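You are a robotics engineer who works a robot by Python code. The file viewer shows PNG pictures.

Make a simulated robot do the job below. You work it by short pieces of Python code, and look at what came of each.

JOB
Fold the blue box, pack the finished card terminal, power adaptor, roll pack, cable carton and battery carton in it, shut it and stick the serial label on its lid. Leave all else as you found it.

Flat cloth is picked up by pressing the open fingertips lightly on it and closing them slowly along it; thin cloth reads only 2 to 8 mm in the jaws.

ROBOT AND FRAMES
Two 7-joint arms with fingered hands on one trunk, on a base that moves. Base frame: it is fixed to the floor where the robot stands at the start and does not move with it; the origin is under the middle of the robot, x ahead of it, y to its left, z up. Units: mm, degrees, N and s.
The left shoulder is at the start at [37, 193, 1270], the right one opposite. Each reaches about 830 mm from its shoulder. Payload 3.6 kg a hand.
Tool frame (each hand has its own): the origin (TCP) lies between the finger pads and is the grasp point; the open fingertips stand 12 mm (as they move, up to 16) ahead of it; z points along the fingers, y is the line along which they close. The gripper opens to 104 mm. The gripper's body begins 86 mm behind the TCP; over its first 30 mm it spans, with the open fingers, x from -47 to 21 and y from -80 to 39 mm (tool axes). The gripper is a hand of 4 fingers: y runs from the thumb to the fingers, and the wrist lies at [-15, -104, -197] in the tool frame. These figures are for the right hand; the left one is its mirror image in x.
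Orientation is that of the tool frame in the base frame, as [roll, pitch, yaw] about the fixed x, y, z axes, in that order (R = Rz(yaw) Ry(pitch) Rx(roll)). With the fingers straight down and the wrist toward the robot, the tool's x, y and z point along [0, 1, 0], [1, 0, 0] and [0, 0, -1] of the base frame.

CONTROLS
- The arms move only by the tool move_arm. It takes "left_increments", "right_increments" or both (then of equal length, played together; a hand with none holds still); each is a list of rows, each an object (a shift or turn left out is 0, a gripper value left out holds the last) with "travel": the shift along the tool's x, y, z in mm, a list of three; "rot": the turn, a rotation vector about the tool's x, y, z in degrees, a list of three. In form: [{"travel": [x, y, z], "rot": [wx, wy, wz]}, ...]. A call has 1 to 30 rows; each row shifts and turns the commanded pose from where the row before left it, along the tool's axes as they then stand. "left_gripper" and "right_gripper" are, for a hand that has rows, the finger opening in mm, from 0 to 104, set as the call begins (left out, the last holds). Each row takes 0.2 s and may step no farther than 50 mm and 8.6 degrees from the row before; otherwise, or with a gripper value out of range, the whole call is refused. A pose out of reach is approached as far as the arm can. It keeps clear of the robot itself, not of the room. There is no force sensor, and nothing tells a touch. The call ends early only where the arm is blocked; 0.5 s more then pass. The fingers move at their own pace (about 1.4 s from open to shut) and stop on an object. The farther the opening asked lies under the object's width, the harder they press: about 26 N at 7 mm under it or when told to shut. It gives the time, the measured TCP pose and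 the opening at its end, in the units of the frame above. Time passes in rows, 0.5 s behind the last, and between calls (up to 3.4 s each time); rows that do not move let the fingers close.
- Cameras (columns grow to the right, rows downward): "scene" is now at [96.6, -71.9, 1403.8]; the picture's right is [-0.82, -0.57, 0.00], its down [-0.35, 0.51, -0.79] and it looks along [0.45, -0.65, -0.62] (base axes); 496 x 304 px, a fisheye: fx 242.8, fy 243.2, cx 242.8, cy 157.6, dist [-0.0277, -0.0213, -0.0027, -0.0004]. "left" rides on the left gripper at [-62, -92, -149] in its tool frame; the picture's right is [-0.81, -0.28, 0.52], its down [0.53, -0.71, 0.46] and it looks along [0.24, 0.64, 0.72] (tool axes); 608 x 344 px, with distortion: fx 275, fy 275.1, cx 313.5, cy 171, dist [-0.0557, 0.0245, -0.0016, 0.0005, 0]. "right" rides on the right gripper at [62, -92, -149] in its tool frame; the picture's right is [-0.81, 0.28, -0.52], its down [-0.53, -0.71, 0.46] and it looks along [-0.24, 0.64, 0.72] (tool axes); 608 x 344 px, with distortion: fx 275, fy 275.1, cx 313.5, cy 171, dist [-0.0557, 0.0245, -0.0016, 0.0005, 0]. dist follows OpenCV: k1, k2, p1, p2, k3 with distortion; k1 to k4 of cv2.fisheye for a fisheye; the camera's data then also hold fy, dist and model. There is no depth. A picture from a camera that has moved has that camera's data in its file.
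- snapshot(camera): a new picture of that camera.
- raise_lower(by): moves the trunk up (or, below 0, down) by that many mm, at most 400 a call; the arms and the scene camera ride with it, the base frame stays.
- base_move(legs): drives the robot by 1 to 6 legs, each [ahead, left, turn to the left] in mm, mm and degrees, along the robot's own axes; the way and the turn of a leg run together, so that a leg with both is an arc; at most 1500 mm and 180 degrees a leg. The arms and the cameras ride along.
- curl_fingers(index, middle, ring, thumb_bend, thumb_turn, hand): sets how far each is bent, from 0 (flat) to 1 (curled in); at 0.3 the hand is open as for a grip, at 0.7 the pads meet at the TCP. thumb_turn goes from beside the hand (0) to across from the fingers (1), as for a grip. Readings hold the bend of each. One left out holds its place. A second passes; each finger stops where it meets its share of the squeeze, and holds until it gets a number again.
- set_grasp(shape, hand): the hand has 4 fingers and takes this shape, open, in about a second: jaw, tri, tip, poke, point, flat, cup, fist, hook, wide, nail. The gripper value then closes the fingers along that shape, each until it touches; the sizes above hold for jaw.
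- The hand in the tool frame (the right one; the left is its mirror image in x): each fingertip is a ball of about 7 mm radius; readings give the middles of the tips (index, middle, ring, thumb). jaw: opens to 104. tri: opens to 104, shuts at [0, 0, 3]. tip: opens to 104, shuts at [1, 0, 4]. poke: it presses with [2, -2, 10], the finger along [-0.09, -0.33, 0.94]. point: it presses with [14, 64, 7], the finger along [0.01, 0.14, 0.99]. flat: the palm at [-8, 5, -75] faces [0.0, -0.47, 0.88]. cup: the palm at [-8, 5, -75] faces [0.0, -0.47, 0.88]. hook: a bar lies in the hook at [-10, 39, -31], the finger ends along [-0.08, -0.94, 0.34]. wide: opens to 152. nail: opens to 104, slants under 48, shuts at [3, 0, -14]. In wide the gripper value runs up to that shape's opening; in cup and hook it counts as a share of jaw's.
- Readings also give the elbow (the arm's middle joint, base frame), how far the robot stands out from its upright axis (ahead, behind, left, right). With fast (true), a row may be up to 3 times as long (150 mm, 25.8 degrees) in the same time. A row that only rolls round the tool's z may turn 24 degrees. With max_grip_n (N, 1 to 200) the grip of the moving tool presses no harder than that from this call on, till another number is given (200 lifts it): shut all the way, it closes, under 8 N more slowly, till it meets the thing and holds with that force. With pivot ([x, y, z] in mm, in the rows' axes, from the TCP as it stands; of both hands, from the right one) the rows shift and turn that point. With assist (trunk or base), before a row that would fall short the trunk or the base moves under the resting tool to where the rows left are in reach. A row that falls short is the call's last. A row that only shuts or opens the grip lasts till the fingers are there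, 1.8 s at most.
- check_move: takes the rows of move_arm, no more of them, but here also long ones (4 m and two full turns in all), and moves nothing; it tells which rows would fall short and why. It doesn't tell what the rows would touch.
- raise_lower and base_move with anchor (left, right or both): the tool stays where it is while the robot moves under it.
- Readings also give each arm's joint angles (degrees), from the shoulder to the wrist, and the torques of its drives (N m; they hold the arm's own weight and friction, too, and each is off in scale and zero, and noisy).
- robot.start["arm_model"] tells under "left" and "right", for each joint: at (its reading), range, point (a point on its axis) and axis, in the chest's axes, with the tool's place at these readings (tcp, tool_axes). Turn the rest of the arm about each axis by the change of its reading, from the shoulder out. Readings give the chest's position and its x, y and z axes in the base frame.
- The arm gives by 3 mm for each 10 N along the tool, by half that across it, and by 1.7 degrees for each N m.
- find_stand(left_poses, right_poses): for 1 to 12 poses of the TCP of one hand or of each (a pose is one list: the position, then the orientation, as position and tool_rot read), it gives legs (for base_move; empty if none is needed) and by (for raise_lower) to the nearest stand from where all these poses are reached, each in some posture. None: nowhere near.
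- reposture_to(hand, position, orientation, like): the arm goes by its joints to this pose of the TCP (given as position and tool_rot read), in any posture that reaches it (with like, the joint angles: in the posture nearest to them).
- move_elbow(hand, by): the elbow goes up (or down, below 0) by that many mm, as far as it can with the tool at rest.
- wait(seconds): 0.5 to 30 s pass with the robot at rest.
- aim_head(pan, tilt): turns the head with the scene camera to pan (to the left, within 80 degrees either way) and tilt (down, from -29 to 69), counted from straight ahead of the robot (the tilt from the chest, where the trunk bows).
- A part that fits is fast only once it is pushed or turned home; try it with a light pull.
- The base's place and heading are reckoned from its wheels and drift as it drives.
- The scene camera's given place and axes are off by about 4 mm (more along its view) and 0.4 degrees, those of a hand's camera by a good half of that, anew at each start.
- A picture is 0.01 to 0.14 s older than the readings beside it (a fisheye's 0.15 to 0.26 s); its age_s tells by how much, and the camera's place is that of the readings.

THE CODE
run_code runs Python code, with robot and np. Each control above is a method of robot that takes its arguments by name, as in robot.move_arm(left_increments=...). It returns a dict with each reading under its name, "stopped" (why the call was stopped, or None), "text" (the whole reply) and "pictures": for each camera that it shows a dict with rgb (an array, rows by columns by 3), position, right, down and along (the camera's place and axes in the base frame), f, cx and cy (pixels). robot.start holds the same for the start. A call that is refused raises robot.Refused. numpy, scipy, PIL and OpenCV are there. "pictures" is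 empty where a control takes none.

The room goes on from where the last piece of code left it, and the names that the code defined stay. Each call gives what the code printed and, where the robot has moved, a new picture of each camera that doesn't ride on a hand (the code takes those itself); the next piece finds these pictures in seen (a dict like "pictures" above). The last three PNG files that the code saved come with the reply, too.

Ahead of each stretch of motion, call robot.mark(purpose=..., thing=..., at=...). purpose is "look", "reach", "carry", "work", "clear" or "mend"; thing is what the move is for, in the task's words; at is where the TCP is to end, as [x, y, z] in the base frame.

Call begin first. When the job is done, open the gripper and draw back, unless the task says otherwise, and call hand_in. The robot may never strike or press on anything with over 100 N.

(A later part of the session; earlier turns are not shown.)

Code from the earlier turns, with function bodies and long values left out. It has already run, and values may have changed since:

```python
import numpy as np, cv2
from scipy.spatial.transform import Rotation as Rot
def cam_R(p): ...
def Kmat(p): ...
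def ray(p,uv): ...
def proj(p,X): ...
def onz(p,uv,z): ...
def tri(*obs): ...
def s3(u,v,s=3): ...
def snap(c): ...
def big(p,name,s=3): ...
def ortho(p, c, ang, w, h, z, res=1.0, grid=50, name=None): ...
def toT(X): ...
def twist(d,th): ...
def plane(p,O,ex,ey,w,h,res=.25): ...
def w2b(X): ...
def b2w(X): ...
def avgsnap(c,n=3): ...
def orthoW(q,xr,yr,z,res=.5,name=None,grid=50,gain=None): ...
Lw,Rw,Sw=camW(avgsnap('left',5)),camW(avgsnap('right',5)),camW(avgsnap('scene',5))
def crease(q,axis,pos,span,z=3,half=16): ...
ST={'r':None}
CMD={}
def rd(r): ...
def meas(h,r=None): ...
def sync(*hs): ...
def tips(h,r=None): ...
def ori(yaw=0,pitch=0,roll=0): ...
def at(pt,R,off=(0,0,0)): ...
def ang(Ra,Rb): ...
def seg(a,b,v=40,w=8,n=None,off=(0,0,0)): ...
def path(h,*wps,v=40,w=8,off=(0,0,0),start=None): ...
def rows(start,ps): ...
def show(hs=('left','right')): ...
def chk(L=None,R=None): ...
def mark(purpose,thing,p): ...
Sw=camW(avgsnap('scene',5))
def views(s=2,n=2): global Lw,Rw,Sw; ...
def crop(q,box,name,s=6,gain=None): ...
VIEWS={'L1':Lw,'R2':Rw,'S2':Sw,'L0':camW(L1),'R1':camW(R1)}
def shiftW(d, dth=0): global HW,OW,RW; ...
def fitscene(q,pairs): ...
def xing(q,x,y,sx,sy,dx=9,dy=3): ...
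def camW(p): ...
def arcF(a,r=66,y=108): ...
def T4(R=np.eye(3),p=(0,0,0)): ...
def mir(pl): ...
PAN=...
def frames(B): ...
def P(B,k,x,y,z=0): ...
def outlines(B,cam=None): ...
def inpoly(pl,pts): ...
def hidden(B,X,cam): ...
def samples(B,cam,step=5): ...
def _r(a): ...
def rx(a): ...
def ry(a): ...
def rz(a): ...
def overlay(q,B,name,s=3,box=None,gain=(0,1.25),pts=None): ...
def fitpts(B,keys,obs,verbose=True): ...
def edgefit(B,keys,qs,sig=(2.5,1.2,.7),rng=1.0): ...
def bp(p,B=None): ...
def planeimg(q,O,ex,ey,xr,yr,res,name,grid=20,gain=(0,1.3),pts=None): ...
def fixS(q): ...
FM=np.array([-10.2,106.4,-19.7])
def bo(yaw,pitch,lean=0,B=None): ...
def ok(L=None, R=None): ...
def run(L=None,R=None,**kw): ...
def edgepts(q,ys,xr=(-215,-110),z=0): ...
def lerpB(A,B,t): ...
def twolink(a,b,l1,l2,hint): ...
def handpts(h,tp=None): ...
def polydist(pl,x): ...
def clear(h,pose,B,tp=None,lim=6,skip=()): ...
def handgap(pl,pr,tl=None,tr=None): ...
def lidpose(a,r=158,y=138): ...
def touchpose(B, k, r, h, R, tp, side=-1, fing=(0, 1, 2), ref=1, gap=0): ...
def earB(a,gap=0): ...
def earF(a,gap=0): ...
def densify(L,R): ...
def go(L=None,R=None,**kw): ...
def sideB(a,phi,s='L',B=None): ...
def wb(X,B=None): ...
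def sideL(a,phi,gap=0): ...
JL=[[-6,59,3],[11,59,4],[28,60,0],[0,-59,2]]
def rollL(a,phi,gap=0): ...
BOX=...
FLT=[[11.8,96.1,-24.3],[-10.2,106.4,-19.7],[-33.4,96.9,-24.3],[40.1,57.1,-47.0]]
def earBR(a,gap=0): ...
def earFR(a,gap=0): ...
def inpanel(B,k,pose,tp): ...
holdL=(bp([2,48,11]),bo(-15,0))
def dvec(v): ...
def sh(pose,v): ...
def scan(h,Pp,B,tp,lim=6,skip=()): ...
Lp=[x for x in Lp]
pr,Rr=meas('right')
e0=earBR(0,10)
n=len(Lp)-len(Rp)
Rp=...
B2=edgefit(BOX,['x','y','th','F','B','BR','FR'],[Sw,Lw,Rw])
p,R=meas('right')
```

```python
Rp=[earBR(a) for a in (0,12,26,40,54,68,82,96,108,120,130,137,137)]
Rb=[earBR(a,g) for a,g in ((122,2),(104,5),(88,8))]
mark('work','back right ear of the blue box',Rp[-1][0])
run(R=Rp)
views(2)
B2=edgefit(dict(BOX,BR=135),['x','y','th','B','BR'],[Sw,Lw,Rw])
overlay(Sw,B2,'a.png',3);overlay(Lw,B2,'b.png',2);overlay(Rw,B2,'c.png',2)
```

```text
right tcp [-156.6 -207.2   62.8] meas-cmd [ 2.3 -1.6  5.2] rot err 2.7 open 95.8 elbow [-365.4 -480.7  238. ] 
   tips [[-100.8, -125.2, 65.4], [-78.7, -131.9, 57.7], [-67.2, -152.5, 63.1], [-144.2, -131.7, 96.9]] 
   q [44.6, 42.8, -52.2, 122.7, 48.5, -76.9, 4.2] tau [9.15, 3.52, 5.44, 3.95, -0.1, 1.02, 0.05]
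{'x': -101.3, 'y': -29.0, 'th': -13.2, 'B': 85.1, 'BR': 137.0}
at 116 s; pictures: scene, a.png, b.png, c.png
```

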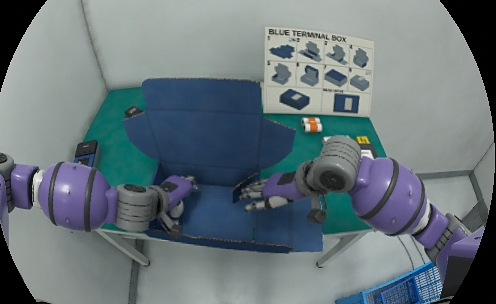

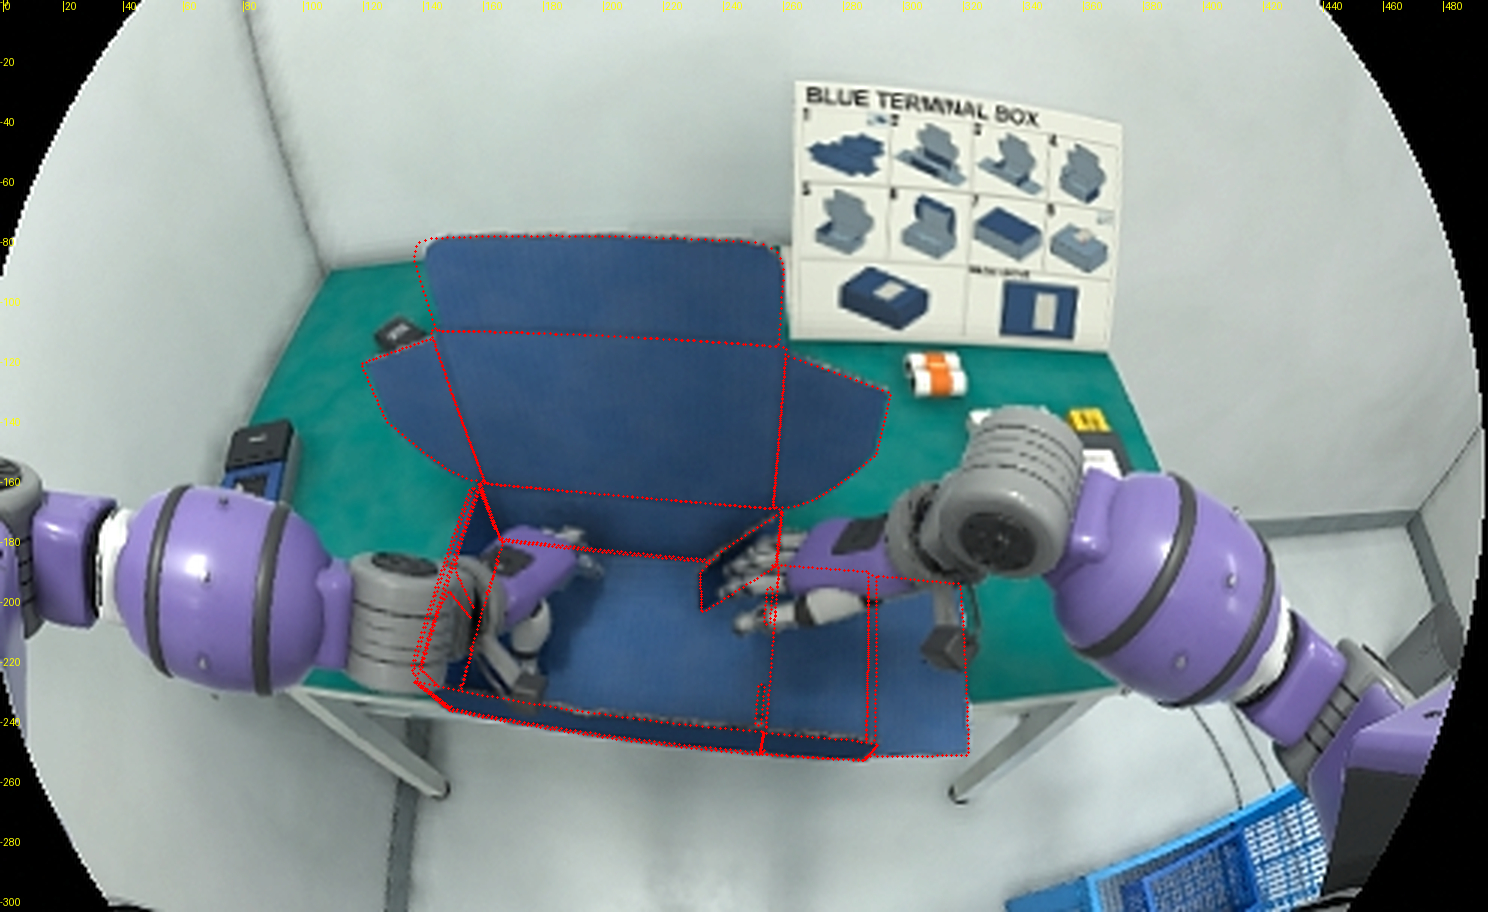

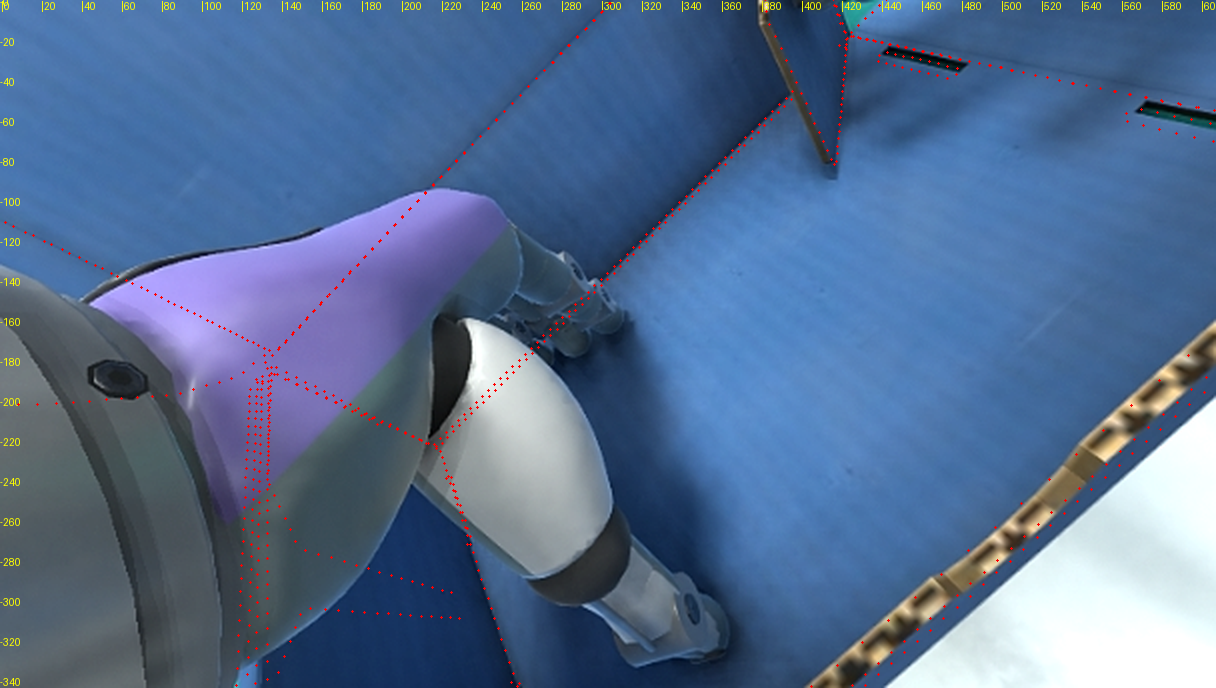

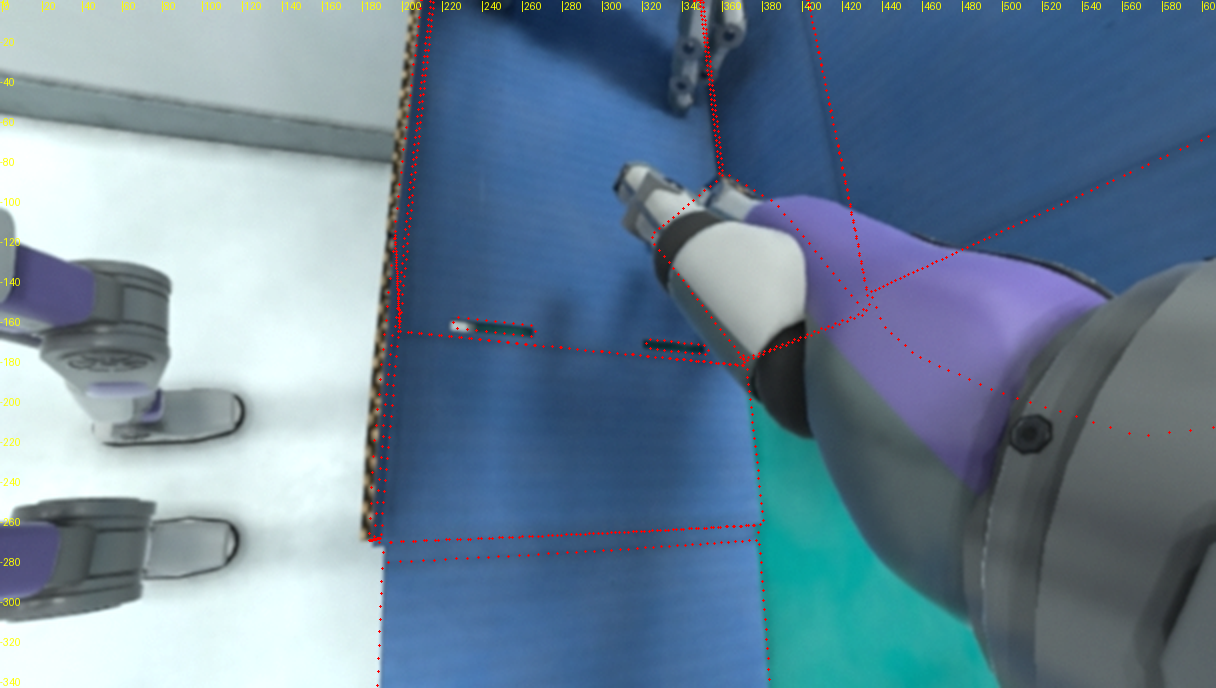

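```python
BOX.update(x=-101.8,y=-29.4,th=-13.2,BR=90)
f0=earFR(0,10)
Rp=path('right',(bp([-26,-240,50]),bo(66,-10)),(bp([-70,-320,42]),bo(70,-6)),(bp([-122,-338,35]),bo(72,-4)),sh(f0,[8,-45,0]),sh(f0,[-2,-18,0]),f0,v=38)
scan('right',Rp,BOX,FLT,lim=8)
Rq=[earFR(a) for a in (0,12,26,40,54,68,82,96,108,120,130,137,137)]
print(ok(R=Rp+Rq))
```

```text
right 0 [ -21. -212.   54.] {'index2/BR': -6, 'indexT/BR': 0, 'middle2/BR': -9, 'middleT/BR': -2, 'ring2/BR': 5, 'ringT/BR': -1}
right 1 [ -26. -240.   50.] {'indexT/BR': 7, 'middleT/BR': 7}
True
at 118 s; pictures: scene
```

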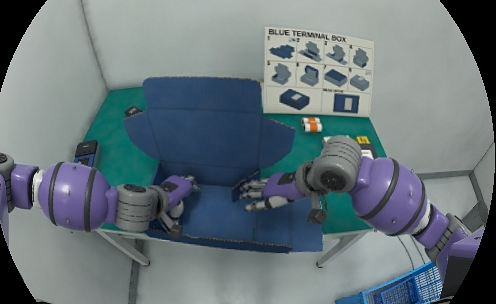

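```python
mark('reach','front right ear of the blue box',f0[0])
go(R=Rp,quiet=True)
mark('work','front right ear of the blue box',Rq[-1][0])
go(R=Rq)
views(2)
B2=edgefit(dict(BOX,FR=135),['x','y','th','F','BR','FR'],[Sw,Lw,Rw])
overlay(Sw,B2,'a.png',3);overlay(Lw,B2,'b.png',2);overlay(Rw,B2,'c.png',2)
```

```text
right tcp [-166.2 -224.4   69.3] meas-cmd [ 1.4 -3.   4.1] rot err 2.5 open 95.8 elbow [-338.5 -486.6  271.8] 
   tips [[-184.9, -128.1, 65.2], [-164.5, -116.4, 58.8], [-142.9, -120.5, 65.5], [-212.9, -161.2, 98.8]] 
   q [55.7, 44.3, -60.4, 117.4, 68.8, -80.0, -41.2] tau [8.84, 2.88, 6.02, 4.0, 0.57, 0.56, 0.17]
{'x': -102.3, 'y': -29.6, 'th': -13.1, 'F': 85.5, 'BR': 105.5, 'FR': 140.5}
at 128 s; pictures: scene, a.png, b.png, c.png
```

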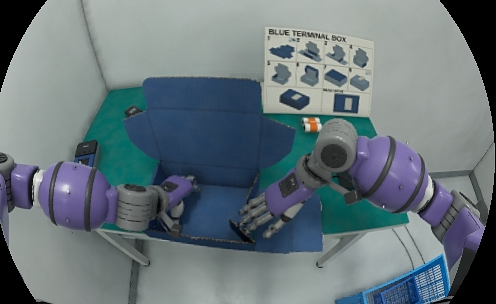

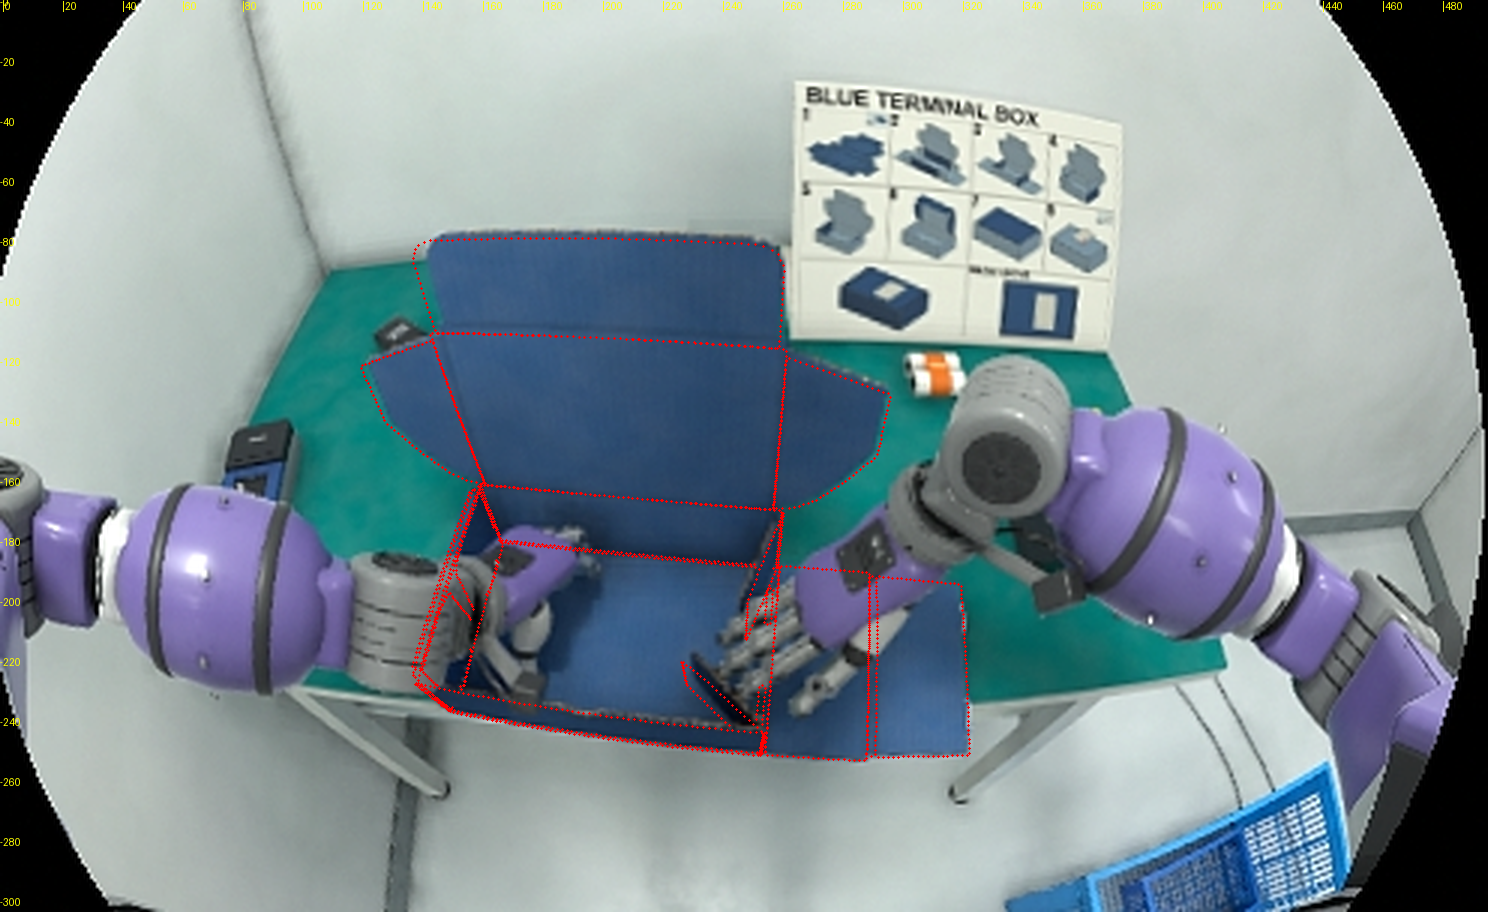

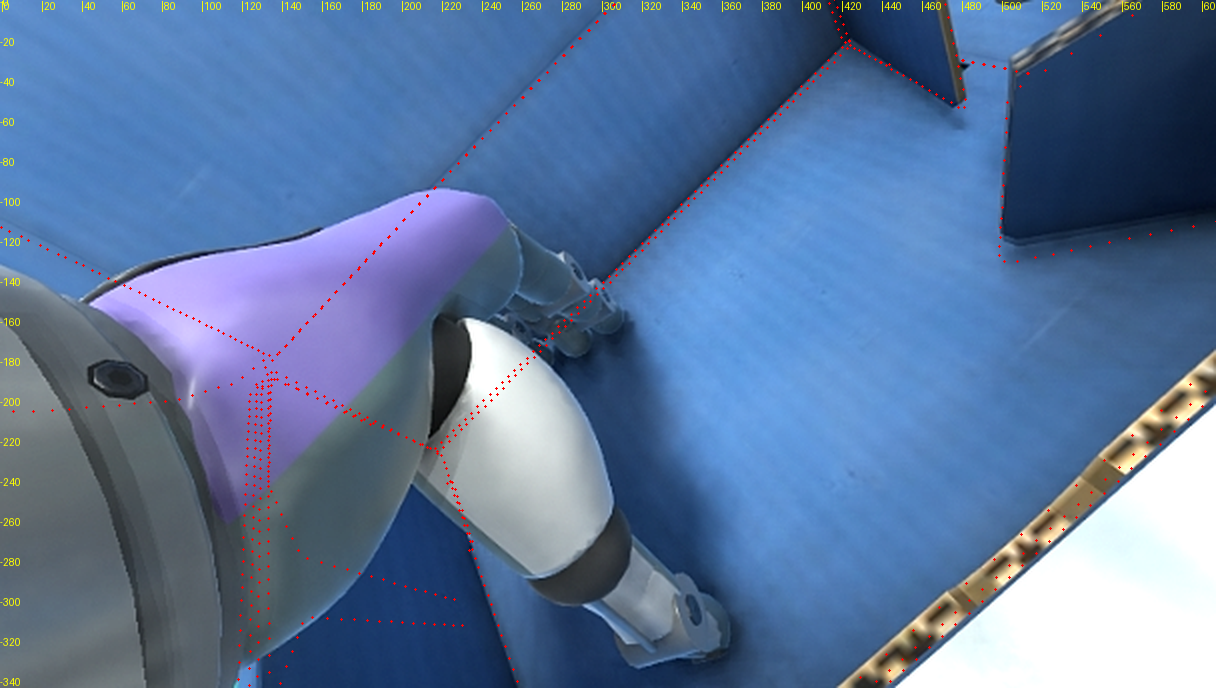

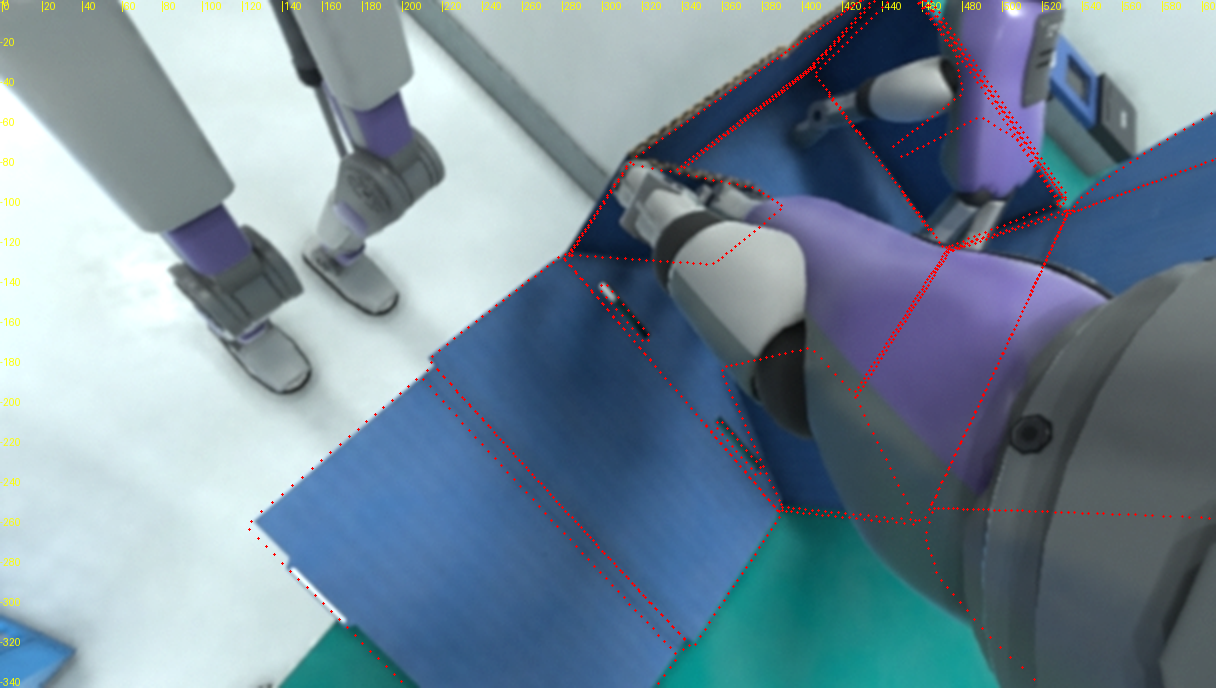

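```python
BOX.update(x=-102.2,y=-29.5,th=-13.1,BR=105.5,FR=139)
print(list(VIEWS.keys()))
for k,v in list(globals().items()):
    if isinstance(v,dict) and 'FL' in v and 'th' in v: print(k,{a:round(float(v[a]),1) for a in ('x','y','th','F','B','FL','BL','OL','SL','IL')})
```

```text
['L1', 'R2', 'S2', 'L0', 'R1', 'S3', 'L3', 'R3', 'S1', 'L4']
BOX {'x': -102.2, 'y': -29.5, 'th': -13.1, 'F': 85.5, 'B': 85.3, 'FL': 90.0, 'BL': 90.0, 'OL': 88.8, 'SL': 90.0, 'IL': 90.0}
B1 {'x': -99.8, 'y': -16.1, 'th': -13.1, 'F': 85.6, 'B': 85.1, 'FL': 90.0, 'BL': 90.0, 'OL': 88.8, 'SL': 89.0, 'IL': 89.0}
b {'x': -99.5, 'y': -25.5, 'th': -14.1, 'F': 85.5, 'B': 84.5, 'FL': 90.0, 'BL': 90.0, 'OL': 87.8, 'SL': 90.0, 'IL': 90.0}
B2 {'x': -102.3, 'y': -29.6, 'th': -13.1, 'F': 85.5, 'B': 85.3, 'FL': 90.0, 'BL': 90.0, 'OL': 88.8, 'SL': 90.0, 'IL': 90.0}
at 128 s; pictures: none, as the robot has not moved
```

```python
Rh=bo(90,-32,0)
def hookpose(y,z,x=0): return at(bp([x,y,z]),Rh,FM)
for y in (-70,-80,-90,-100,-110,-120,-130):
    q=hookpose(y,56); print(y,wb(q[0]).round(),[(a,{str(k):v for k,v in clear('right',q,dict(BOX,FR=a,BR=a),FLT,lim=2).items()}) for a in (106,90,80)],handgap(meas('left'),q,JL,FLT))
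print(wb(tips('right')))
```

```text
-70 [ -10. -171.   96.] [(106, {}), (90, {}), (80, {})] (88, np.str_('palm'), np.str_('middle2'))
-80 [ -10. -181.   96.] [(106, {}), (90, {}), (80, {})] (98, np.str_('palm'), np.str_('middle2'))
-90 [ -10. -191.   96.] [(106, {'index2/FR': 2, 'ring2/BR': 0}), (90, {}), (80, {})] (107, np.str_('palm'), np.str_('middleT'))
-100 [ -10. -201.   96.] [(106, {'index2/FR': -7, 'indexT/FR': -6, 'ring2/BR': -8, 'ringT/BR': -6}), (90, {}), (80, {})] (117, np.str_('palm'), np.str_('middleT'))
-110 [ -10. -211.   96.] [(106, {'index2/FR': -1, 'indexT/FR': -3, 'ring2/BR': 0, 'ringT/BR': -4}), (90, {'index2/FR': 2, 'ring2/BR': 0}), (80, {})] (126, np.str_('palm'), np.str_('middleT'))
-120 [ -10. -221.   96.] [(106, {}), (90, {'index2/FR': -8, 'indexT/FR': -6, 'middle2/BR': 1, 'middle2/FR': 1, 'ring2/BR': -9, 'ringT/BR': -6}), (80, {'ring2/BR': 2})] (136, np.str_('palm'), np.str_('middleT'))
-130 [ -10. -231.   96.] [(106, {}), (90, {'index2/FR': -1, 'indexT/FR': -2, 'middle2/BR': 1, 'middle2/FR': 1, 'middleT/BR': 0, 'middleT/FR': 0, 'ring2/BR': 1, 'ringT/BR': -3}), (80, {'index2/FR': -6, 'indexT/FR': -4, 'ring2/BR': -7, 'ringT/BR': -4})] (145, np.str_('palm'), np.str_('middleT'))
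[[ -58.2 -114.8   65.2]
 [ -40.9  -98.8   58.8]
 [ -19.   -97.9   65.5]
 [ -77.9 -153.4   98.8]]
at 128 s; pictures: none, as the robot has not moved
```

```python
sync('right')
p,R=CMD['right']
w0=at(bp([-34,-112,98]),bo(103,-22,0),FM)
Rp=path('right',(sh((p,R),[0,-14,16])),w0,hookpose(-84,100,-8),hookpose(-76,80,0),hookpose(-80,58,0),v=30,off=FM)
Rq=[hookpose(y,56) for y in (-95,-110,-124,-136,-136)]
Rr=[hookpose(-128,72),hookpose(-124,100)]
scan('right',Rp,dict(BOX,FR=108),FLT,lim=3)
mark('work','right ears of the blue box',Rq[-1][0])
run(R=Rp+Rq+Rr)
views(2)
B2=edgefit(dict(BOX,FR=92,BR=92),['x','y','th','F','BR','FR'],[Sw,Lw,Rw],sig=(4,2.5,1.2,.7))
overlay(Sw,B2,'a.png',3);overlay(Lw,B2,'b.png',2);overlay(Rw,B2,'c.png',2)
```

```text
right 0 [ -18. -218.   85.] {'indexT/FR': 0, 'middle2/FR': 2, 'middleT/FR': -8, 'ringT/FR': 2}
right 1 [ -19. -218.  102.] {'middleT/FR': -2}
right tcp [-164.1 -246.6  139.2] meas-cmd [-1.  -0.6 -0.5] rot err 0.4 open 0.1 elbow [-290.6 -477.2  306.9] 
   tips [[-153.8, -152.3, 109.5], [-131.5, -151.1, 99.5], [-110.8, -161.4, 109.6], [-187.7, -166.8, 149.2]] 
   q [69.7, 41.1, -64.6, 122.9, 67.3, -98.5, -11.6] tau [11.12, 1.59, 5.84, 1.79, 0.03, 0.12, 0.14]
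{'x': -102.2, 'y': -30.7, 'th': -13.2, 'F': 85.5, 'BR': 92.0, 'FR': 89.4}
at 136 s; pictures: scene, a.png, b.png, c.png
```

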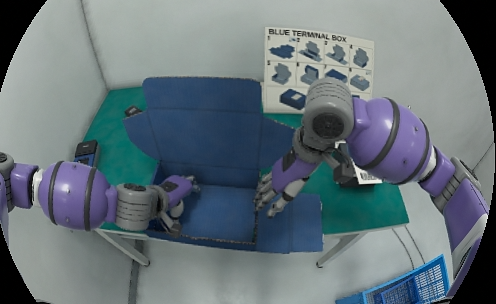

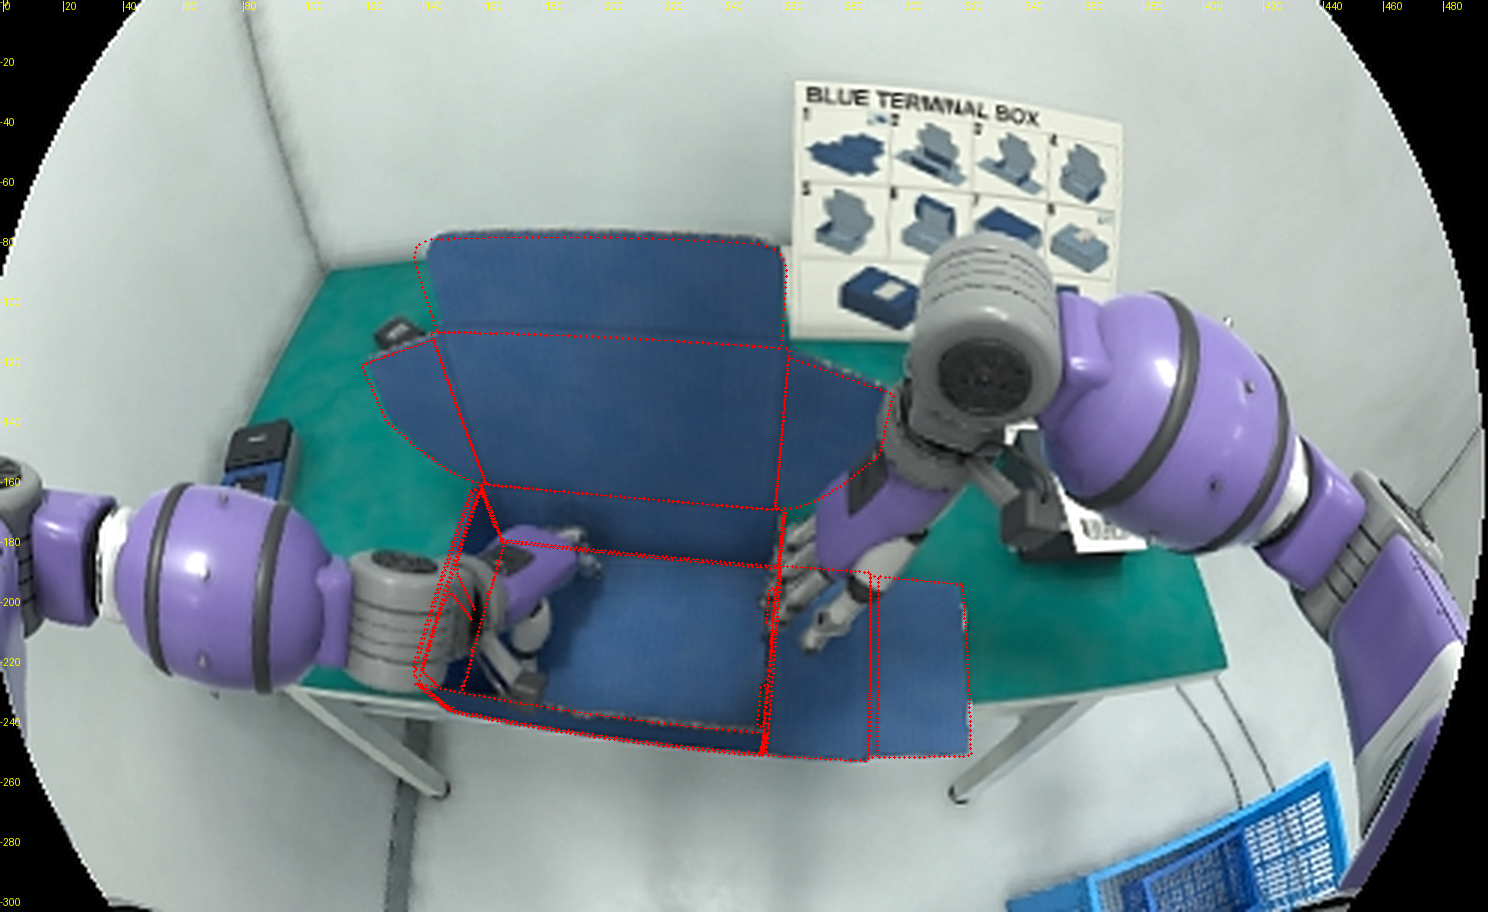

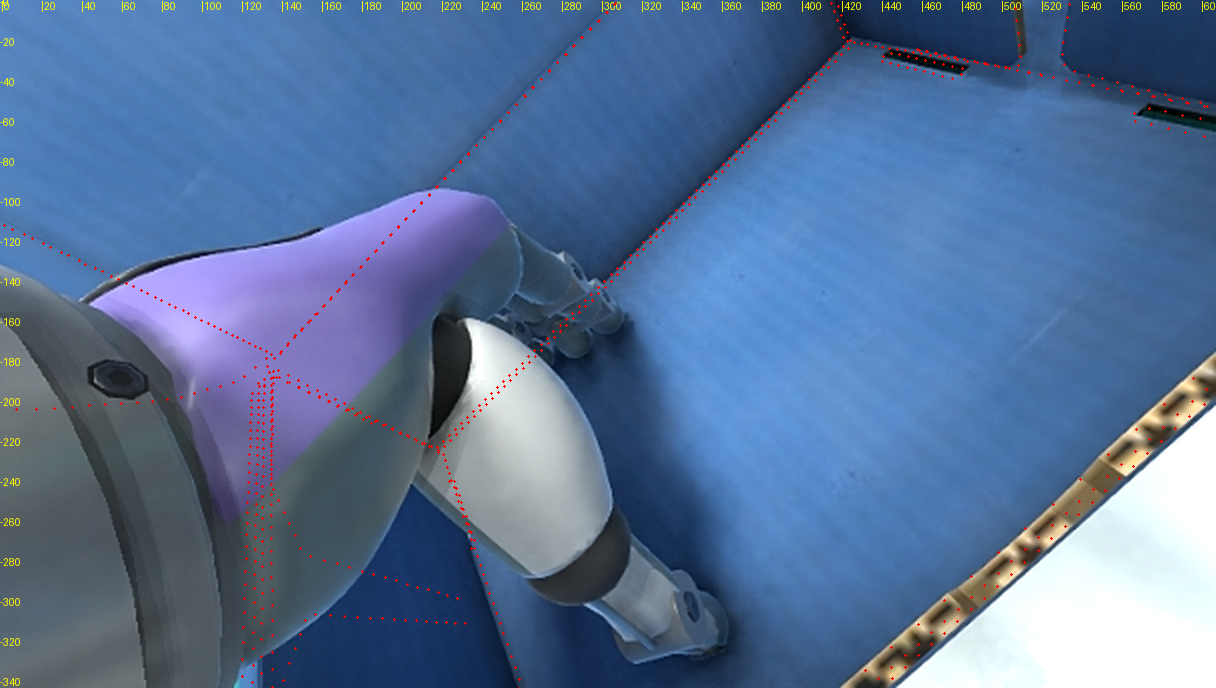

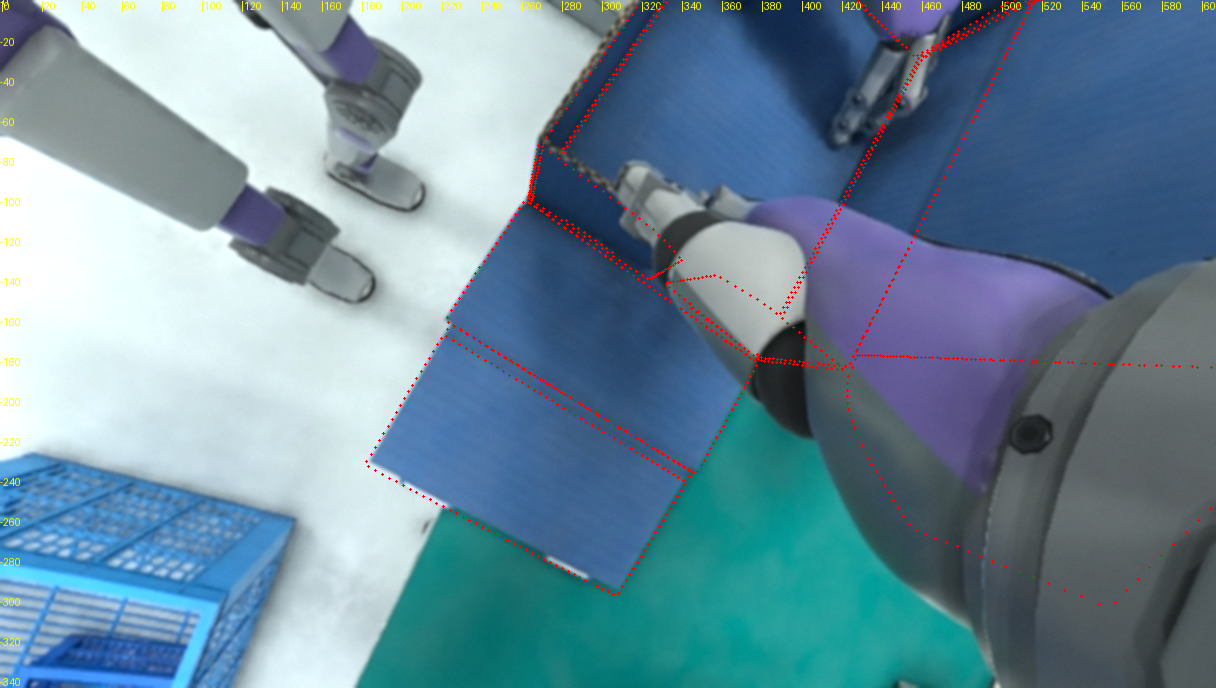

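```python
BOX.update(x=-102.2,y=-30,th=-13.2,BR=92,FR=89.4)
print('table edge',wb(onz(Rw,[(220,257),(178,343)],0)), 'corner',wb(onz(Rw,[(186,231),(307,294)],3)))
JR=[[6,59,3],[-11,59,4],[-28,60,0],[0,-59,2]]
def touch2(h,B,k,r,hh,R,tp,ref=1,gap=0,side=-1,parts=('index2','middle2','ring2','indexT','middleT','ringT')):
    T=frames(B)[k]; n=T[:3,2]*side; Ps,Rs,Ns=handpts(h,tp); m=np.isin(Ns,parts); W_=Ps[m]@R.T
    p=(T@[r,hh,0,1])[:3]-R@np.array(tp[ref],float)
    for d in np.arange(70,-20,-.25):
        x=(p+n*d+W_-T[:3,3])@T[:3,:3]
        if (polydist(PAN[k][3],x)-Rs[m]).min()<=0: break
    return (p+n*(d+gap),R)
print(frames(BOX)['IR'][:3,:3].round(2))
def rollR(a,phi,gap=0):
    u=a+phi
    pitch=np.interp(u,[0,50,92,130,180,228],[50,50,42,28,14,4]); yaw=np.interp(u,[0,60,150],[78,80,89])
    return touch2('right',sideB(a,phi,'R'),'IR',np.interp(u,[0,50,95,130,230],[58,58,58,60,60]),np.interp(u,[0,70,170],[-66,-62,-4]),bo(yaw,pitch,np.interp(u,[90,230],[0,2])),JR,gap=gap)
sched=[(0,0),(6,1),(14,2),(26,5),(40,10),(55,16),(68,24),(78,32),(85,45),(89,60),(90,75),(90,90),(90,105),(90,120),(90,138)]
for a,ph in sched:
    q=rollR(a,ph); B=sideB(a,ph,'R')
    print(a,ph,wb(q[0]).round(),wb(q[0]+np.array(JR)@q[1].T).round()[[1,3]].tolist(),{str(k):v for k,v in clear('right',q,B,JR,lim=9).items() if not k.endswith('/IR') or v<-1},handgap(meas('left'),q,JL,JR)[0])
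```

```text
table edge [[ -33.  -305.8    0. ]
 [ -22.5 -404.1    0. ]] corner [[ -78.2 -297.8    3. ]
 [  77.5 -297.3    3. ]]
[[-0.2  1.   0. ]
 [-1.  -0.2  0. ]
 [ 0.   0.   1. ]]
0 0 [ -85. -317.  -60.] [[-66.0, -279.0, -17.0], [-93.0, -352.0, -106.0]] {'ringT/table': 8} 314
6 1 [ -85. -318.  -41.] [[-66.0, -280.0, 2.0], [-92.0, -354.0, -87.0]] {'ringT/table': 9} 305
14 2 [ -84. -316.  -17.] [[-65.0, -278.0, 26.0], [-91.0, -351.0, -63.0]] {} 292
26 5 [ -83. -305.   19.] [[-64.0, -267.0, 61.0], [-90.0, -341.0, -28.0]] {} 269
40 10 [ -81. -284.   54.] [[-63.0, -245.0, 96.0], [-88.0, -319.0, 7.0]] {} 238
55 16 [ -79. -253.   86.] [[-61.0, -211.0, 126.0], [-85.0, -292.0, 42.0]] {} 200
68 24 [ -66. -217.  105.] [[-49.0, -172.0, 142.0], [-71.0, -259.0, 64.0]] {} 162
78 32 [ -54. -187.  115.] [[-39.0, -138.0, 146.0], [-58.0, -234.0, 79.0]] {} 132
85 45 [ -41. -159.  116.] [[-27.0, -106.0, 140.0], [-43.0, -210.0, 87.0]] {} 109
89 60 [ -28. -140.  108.] [[-16.0, -84.0, 127.0], [-29.0, -193.0, 83.0]] {} 101
90 75 [ -19. -130.   97.] [[-7.0, -73.0, 112.0], [-19.0, -185.0, 77.0]] {} 86
90 90 [ -16. -126.   85.] [[-4.0, -68.0, 96.0], [-16.0, -183.0, 69.0]] {} 78
90 105 [ -16. -126.   72.] [[-4.0, -67.0, 79.0], [-16.0, -183.0, 59.0]] {} 78
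90 120 [ -16. -130.   59.] [[-4.0, -71.0, 63.0], [-17.0, -188.0, 49.0]] {} 84
90 138 [ -16. -139.   46.] [[-4.0, -80.0, 46.0], [-17.0, -198.0, 39.0]] {} 96
at 136 s; pictures: none, as the robot has not moved
```

```python
s0=rollR(0,0,7); FJ=np.array(JR[1],float)
Rp=path('right',at(bp([-55,-250,125]),bo(85,2,0),FJ),at(bp([-100,-325,60]),bo(80,34,0),FJ),at(bp([-102,-330,-12]),bo(78,50,0),FJ),sh(s0,[-14,-18,-3]),sh(s0,[-2,0,0]),v=42,w=8.4,off=FJ)
scan('right',Rp,BOX,JR,lim=14); print(len(Rp))
Rq=[rollR(a,p) for a,p in sched]
print(ok(R=Rp+Rq))
```

```text
right 14 [ -87. -317.  -67.] {'index1/IR': 10, 'index2/IR': 6, 'middle1/IR': 11, 'middle2/IR': 6, 'ring2/IR': 7, 'ring2/table': 13, 'ringT/IR': 12, 'ringT/table': 10}
15
right hand would fall short: row 8, 9, 10, 11, 12, 13, 14 (row 8: joint 5 at its end (1 is at the shoulder); short by 20.0 mm and 5.0 degrees; another posture of the arm reaches the last pose; with assist the robot looks for a place from which the rows are in reach) rows [np.int64(0), np.int64(1), np.int64(2), np.int64(3), np.int64(4), np.int64(5), np.int64(6), np.int64(7), np.int64(8), np.int64(9), np.int64(10), np.int64(11), np.int64(12), np.int64(13), np.int64(14), np.int64(15), np.int64(16), np.int64(17), np.int64(18), np.int64(19), np.int64(20), np.int64(21), np.int64(22), np.int64(23), np.int64(24), np.int64(25), np.int64(26), np.int64(27), np.int64(28), np.int64(29)]
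False
at 139 s; pictures: scene
```

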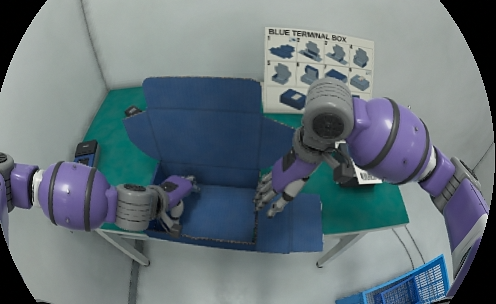

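```python
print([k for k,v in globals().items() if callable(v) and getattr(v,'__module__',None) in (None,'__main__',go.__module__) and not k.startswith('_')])
def okq(L=None,R=None):
    n=max(len(L or []),len(R or [])); f=lambda X:[x[:2] for x in (X+[X[-1]]*(n-len(X)))]
    idx=sorted(set(np.linspace(0,n-1,min(n,30)).round().astype(int))); a={}
    if L: a['left_increments']=rows(CMD['left'],[f(L)[i] for i in idx])
    if R: a['right_increments']=rows(CMD['right'],[f(R)[i] for i in idx])
    t=robot.check_move(**a)['text']
    return 'ok' if t.startswith('every row') else t.split('\n')[0][:150]
for yaw,pitch,lean in [(78,40,0),(78,32,0),(62,45,0),(62,36,0),(90,40,0),(78,45,-15),(78,45,15)]:
    Rr=bo(yaw,pitch,lean)
    Pp=path('right',at(bp([-55,-250,125]),bo(85,0,0),FJ),at(bp([-100,-330,-12]),Rr,FJ),at(bp([-68,-285,-22]),Rr,FJ),v=42,w=8.4,off=FJ)
    print(yaw,pitch,lean,len(Pp),okq(R=Pp))
```

```text
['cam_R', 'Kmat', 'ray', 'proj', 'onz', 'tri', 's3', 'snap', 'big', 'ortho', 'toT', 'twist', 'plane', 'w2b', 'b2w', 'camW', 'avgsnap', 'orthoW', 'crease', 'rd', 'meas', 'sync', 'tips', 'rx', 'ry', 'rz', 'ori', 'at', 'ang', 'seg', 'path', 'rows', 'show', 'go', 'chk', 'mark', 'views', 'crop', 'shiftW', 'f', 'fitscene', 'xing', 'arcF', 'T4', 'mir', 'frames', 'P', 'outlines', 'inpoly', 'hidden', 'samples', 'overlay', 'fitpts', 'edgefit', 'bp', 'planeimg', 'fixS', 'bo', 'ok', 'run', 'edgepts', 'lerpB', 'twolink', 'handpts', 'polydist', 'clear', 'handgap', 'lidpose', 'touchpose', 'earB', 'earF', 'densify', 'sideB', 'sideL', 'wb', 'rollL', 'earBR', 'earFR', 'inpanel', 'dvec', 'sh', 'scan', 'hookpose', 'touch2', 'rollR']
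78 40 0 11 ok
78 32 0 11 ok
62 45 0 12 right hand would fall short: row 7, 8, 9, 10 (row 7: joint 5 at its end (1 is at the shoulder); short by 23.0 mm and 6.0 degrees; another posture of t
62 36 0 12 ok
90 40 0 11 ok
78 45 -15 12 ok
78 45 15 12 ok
at 143 s; pictures: scene
```

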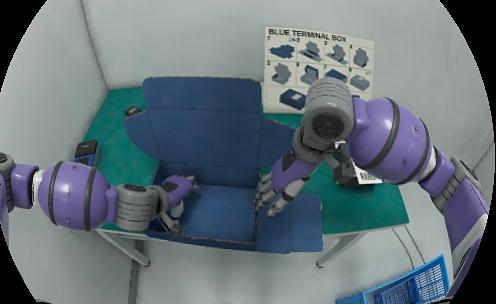

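```python
def rollR(a,phi,gap=0):
    u=a+phi
    pitch=np.interp(u,[0,50,92,130,180,228],[40,42,38,27,14,4]); yaw=np.interp(u,[0,60,150],[82,83,89])
    return touch2('right',sideB(a,phi,'R'),'IR',np.interp(u,[0,30,50,95,130,230],[62,60,58,58,60,60]),np.interp(u,[0,70,170],[-68,-63,-4]),bo(yaw,pitch,np.interp(u,[90,230],[0,2])),JR,gap=gap)
JR=[[6,52,4],[-11,52,5],[-28,53,1],[0,-52,3]]; FJ=np.array(JR[1],float)
s0=rollR(0,0,7)
Rp=path('right',at(bp([-60,-255,115]),bo(86,2,0),FJ),at(bp([-104,-325,45]),bo(83,32,0),FJ),at(bp([-104,-328,-16]),bo(82,40,0),FJ),sh(s0,[-14,-16,-3]),sh(s0,[-1,0,0]),v=42,w=8.4,off=FJ)
scan('right',Rp,BOX,JR,lim=14); print(len(Rp))
sched=[(0,0),(6,1),(14,2),(26,5),(40,10),(55,16),(68,24),(78,32),(85,45),(89,60),(90,75),(90,90),(90,105),(90,120),(90,135)]
Rq=[rollR(a,p) for a,p in sched]
assert ok(R=Rp+Rq)
mark('reach','right side wall of the blue box',s0[0])
rd(robot.set_grasp(shape='jaw',hand='right')); print(ST['r']['right_fingertips'],ST['r']['right_bend'])
go(R=Rp,rg=90); print(ST['r']['right_fingertips'],wb(tips('right')))
views(2)
overlay(Sw,BOX,'a.png',3);overlay(Rw,BOX,'c.png',2)
```

```text
right 13 [ -86. -324.  -64.] {'index1/IR': 5, 'index2/IR': 5, 'middle1/IR': 10, 'middle2/IR': 9, 'ring1/IR': 9, 'ring2/IR': 5, 'ring2/table': 12, 'ringT/table': 11}
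14
[[6.0, 58.6, 3.0], [-11.3, 62.7, 3.7], [-27.7, 65.8, -2.0], [8.3, -53.4, 3.4]] [0.3, 0.28, 0.26, 0.33, 0.91]
right tcp [-259.3 -322.9  -65. ] meas-cmd [ 0.5  3.1 -1.4] rot err 0.3 open 91.8 elbow [-520.9 -476.4  221.5] 
   tips [[-249.2, -281.5, -34.0], [-233.2, -287.5, -34.3], [-219.5, -294.6, -30.9], [-273.9, -358.6, -101.4]] 
   q [4.1, 44.9, -21.1, 71.4, 137.5, -70.4, -128.6] tau [1.99, 10.38, 3.9, 3.19, 0.67, -0.69, 0.14]
[[5.4, 52.3, 3.7], [-11.6, 52.2, 4.0], [-27.0, 53.1, 0.3], [0.7, -53.0, 2.8]] [[ -85.6 -278.4  -34. ]
 [ -68.8 -280.6  -34.3]
 [ -53.8 -284.4  -30.9]
 [ -92.1 -359.1 -101.4]]
at 154 s; pictures: scene, b.png, a.png, c.png
```

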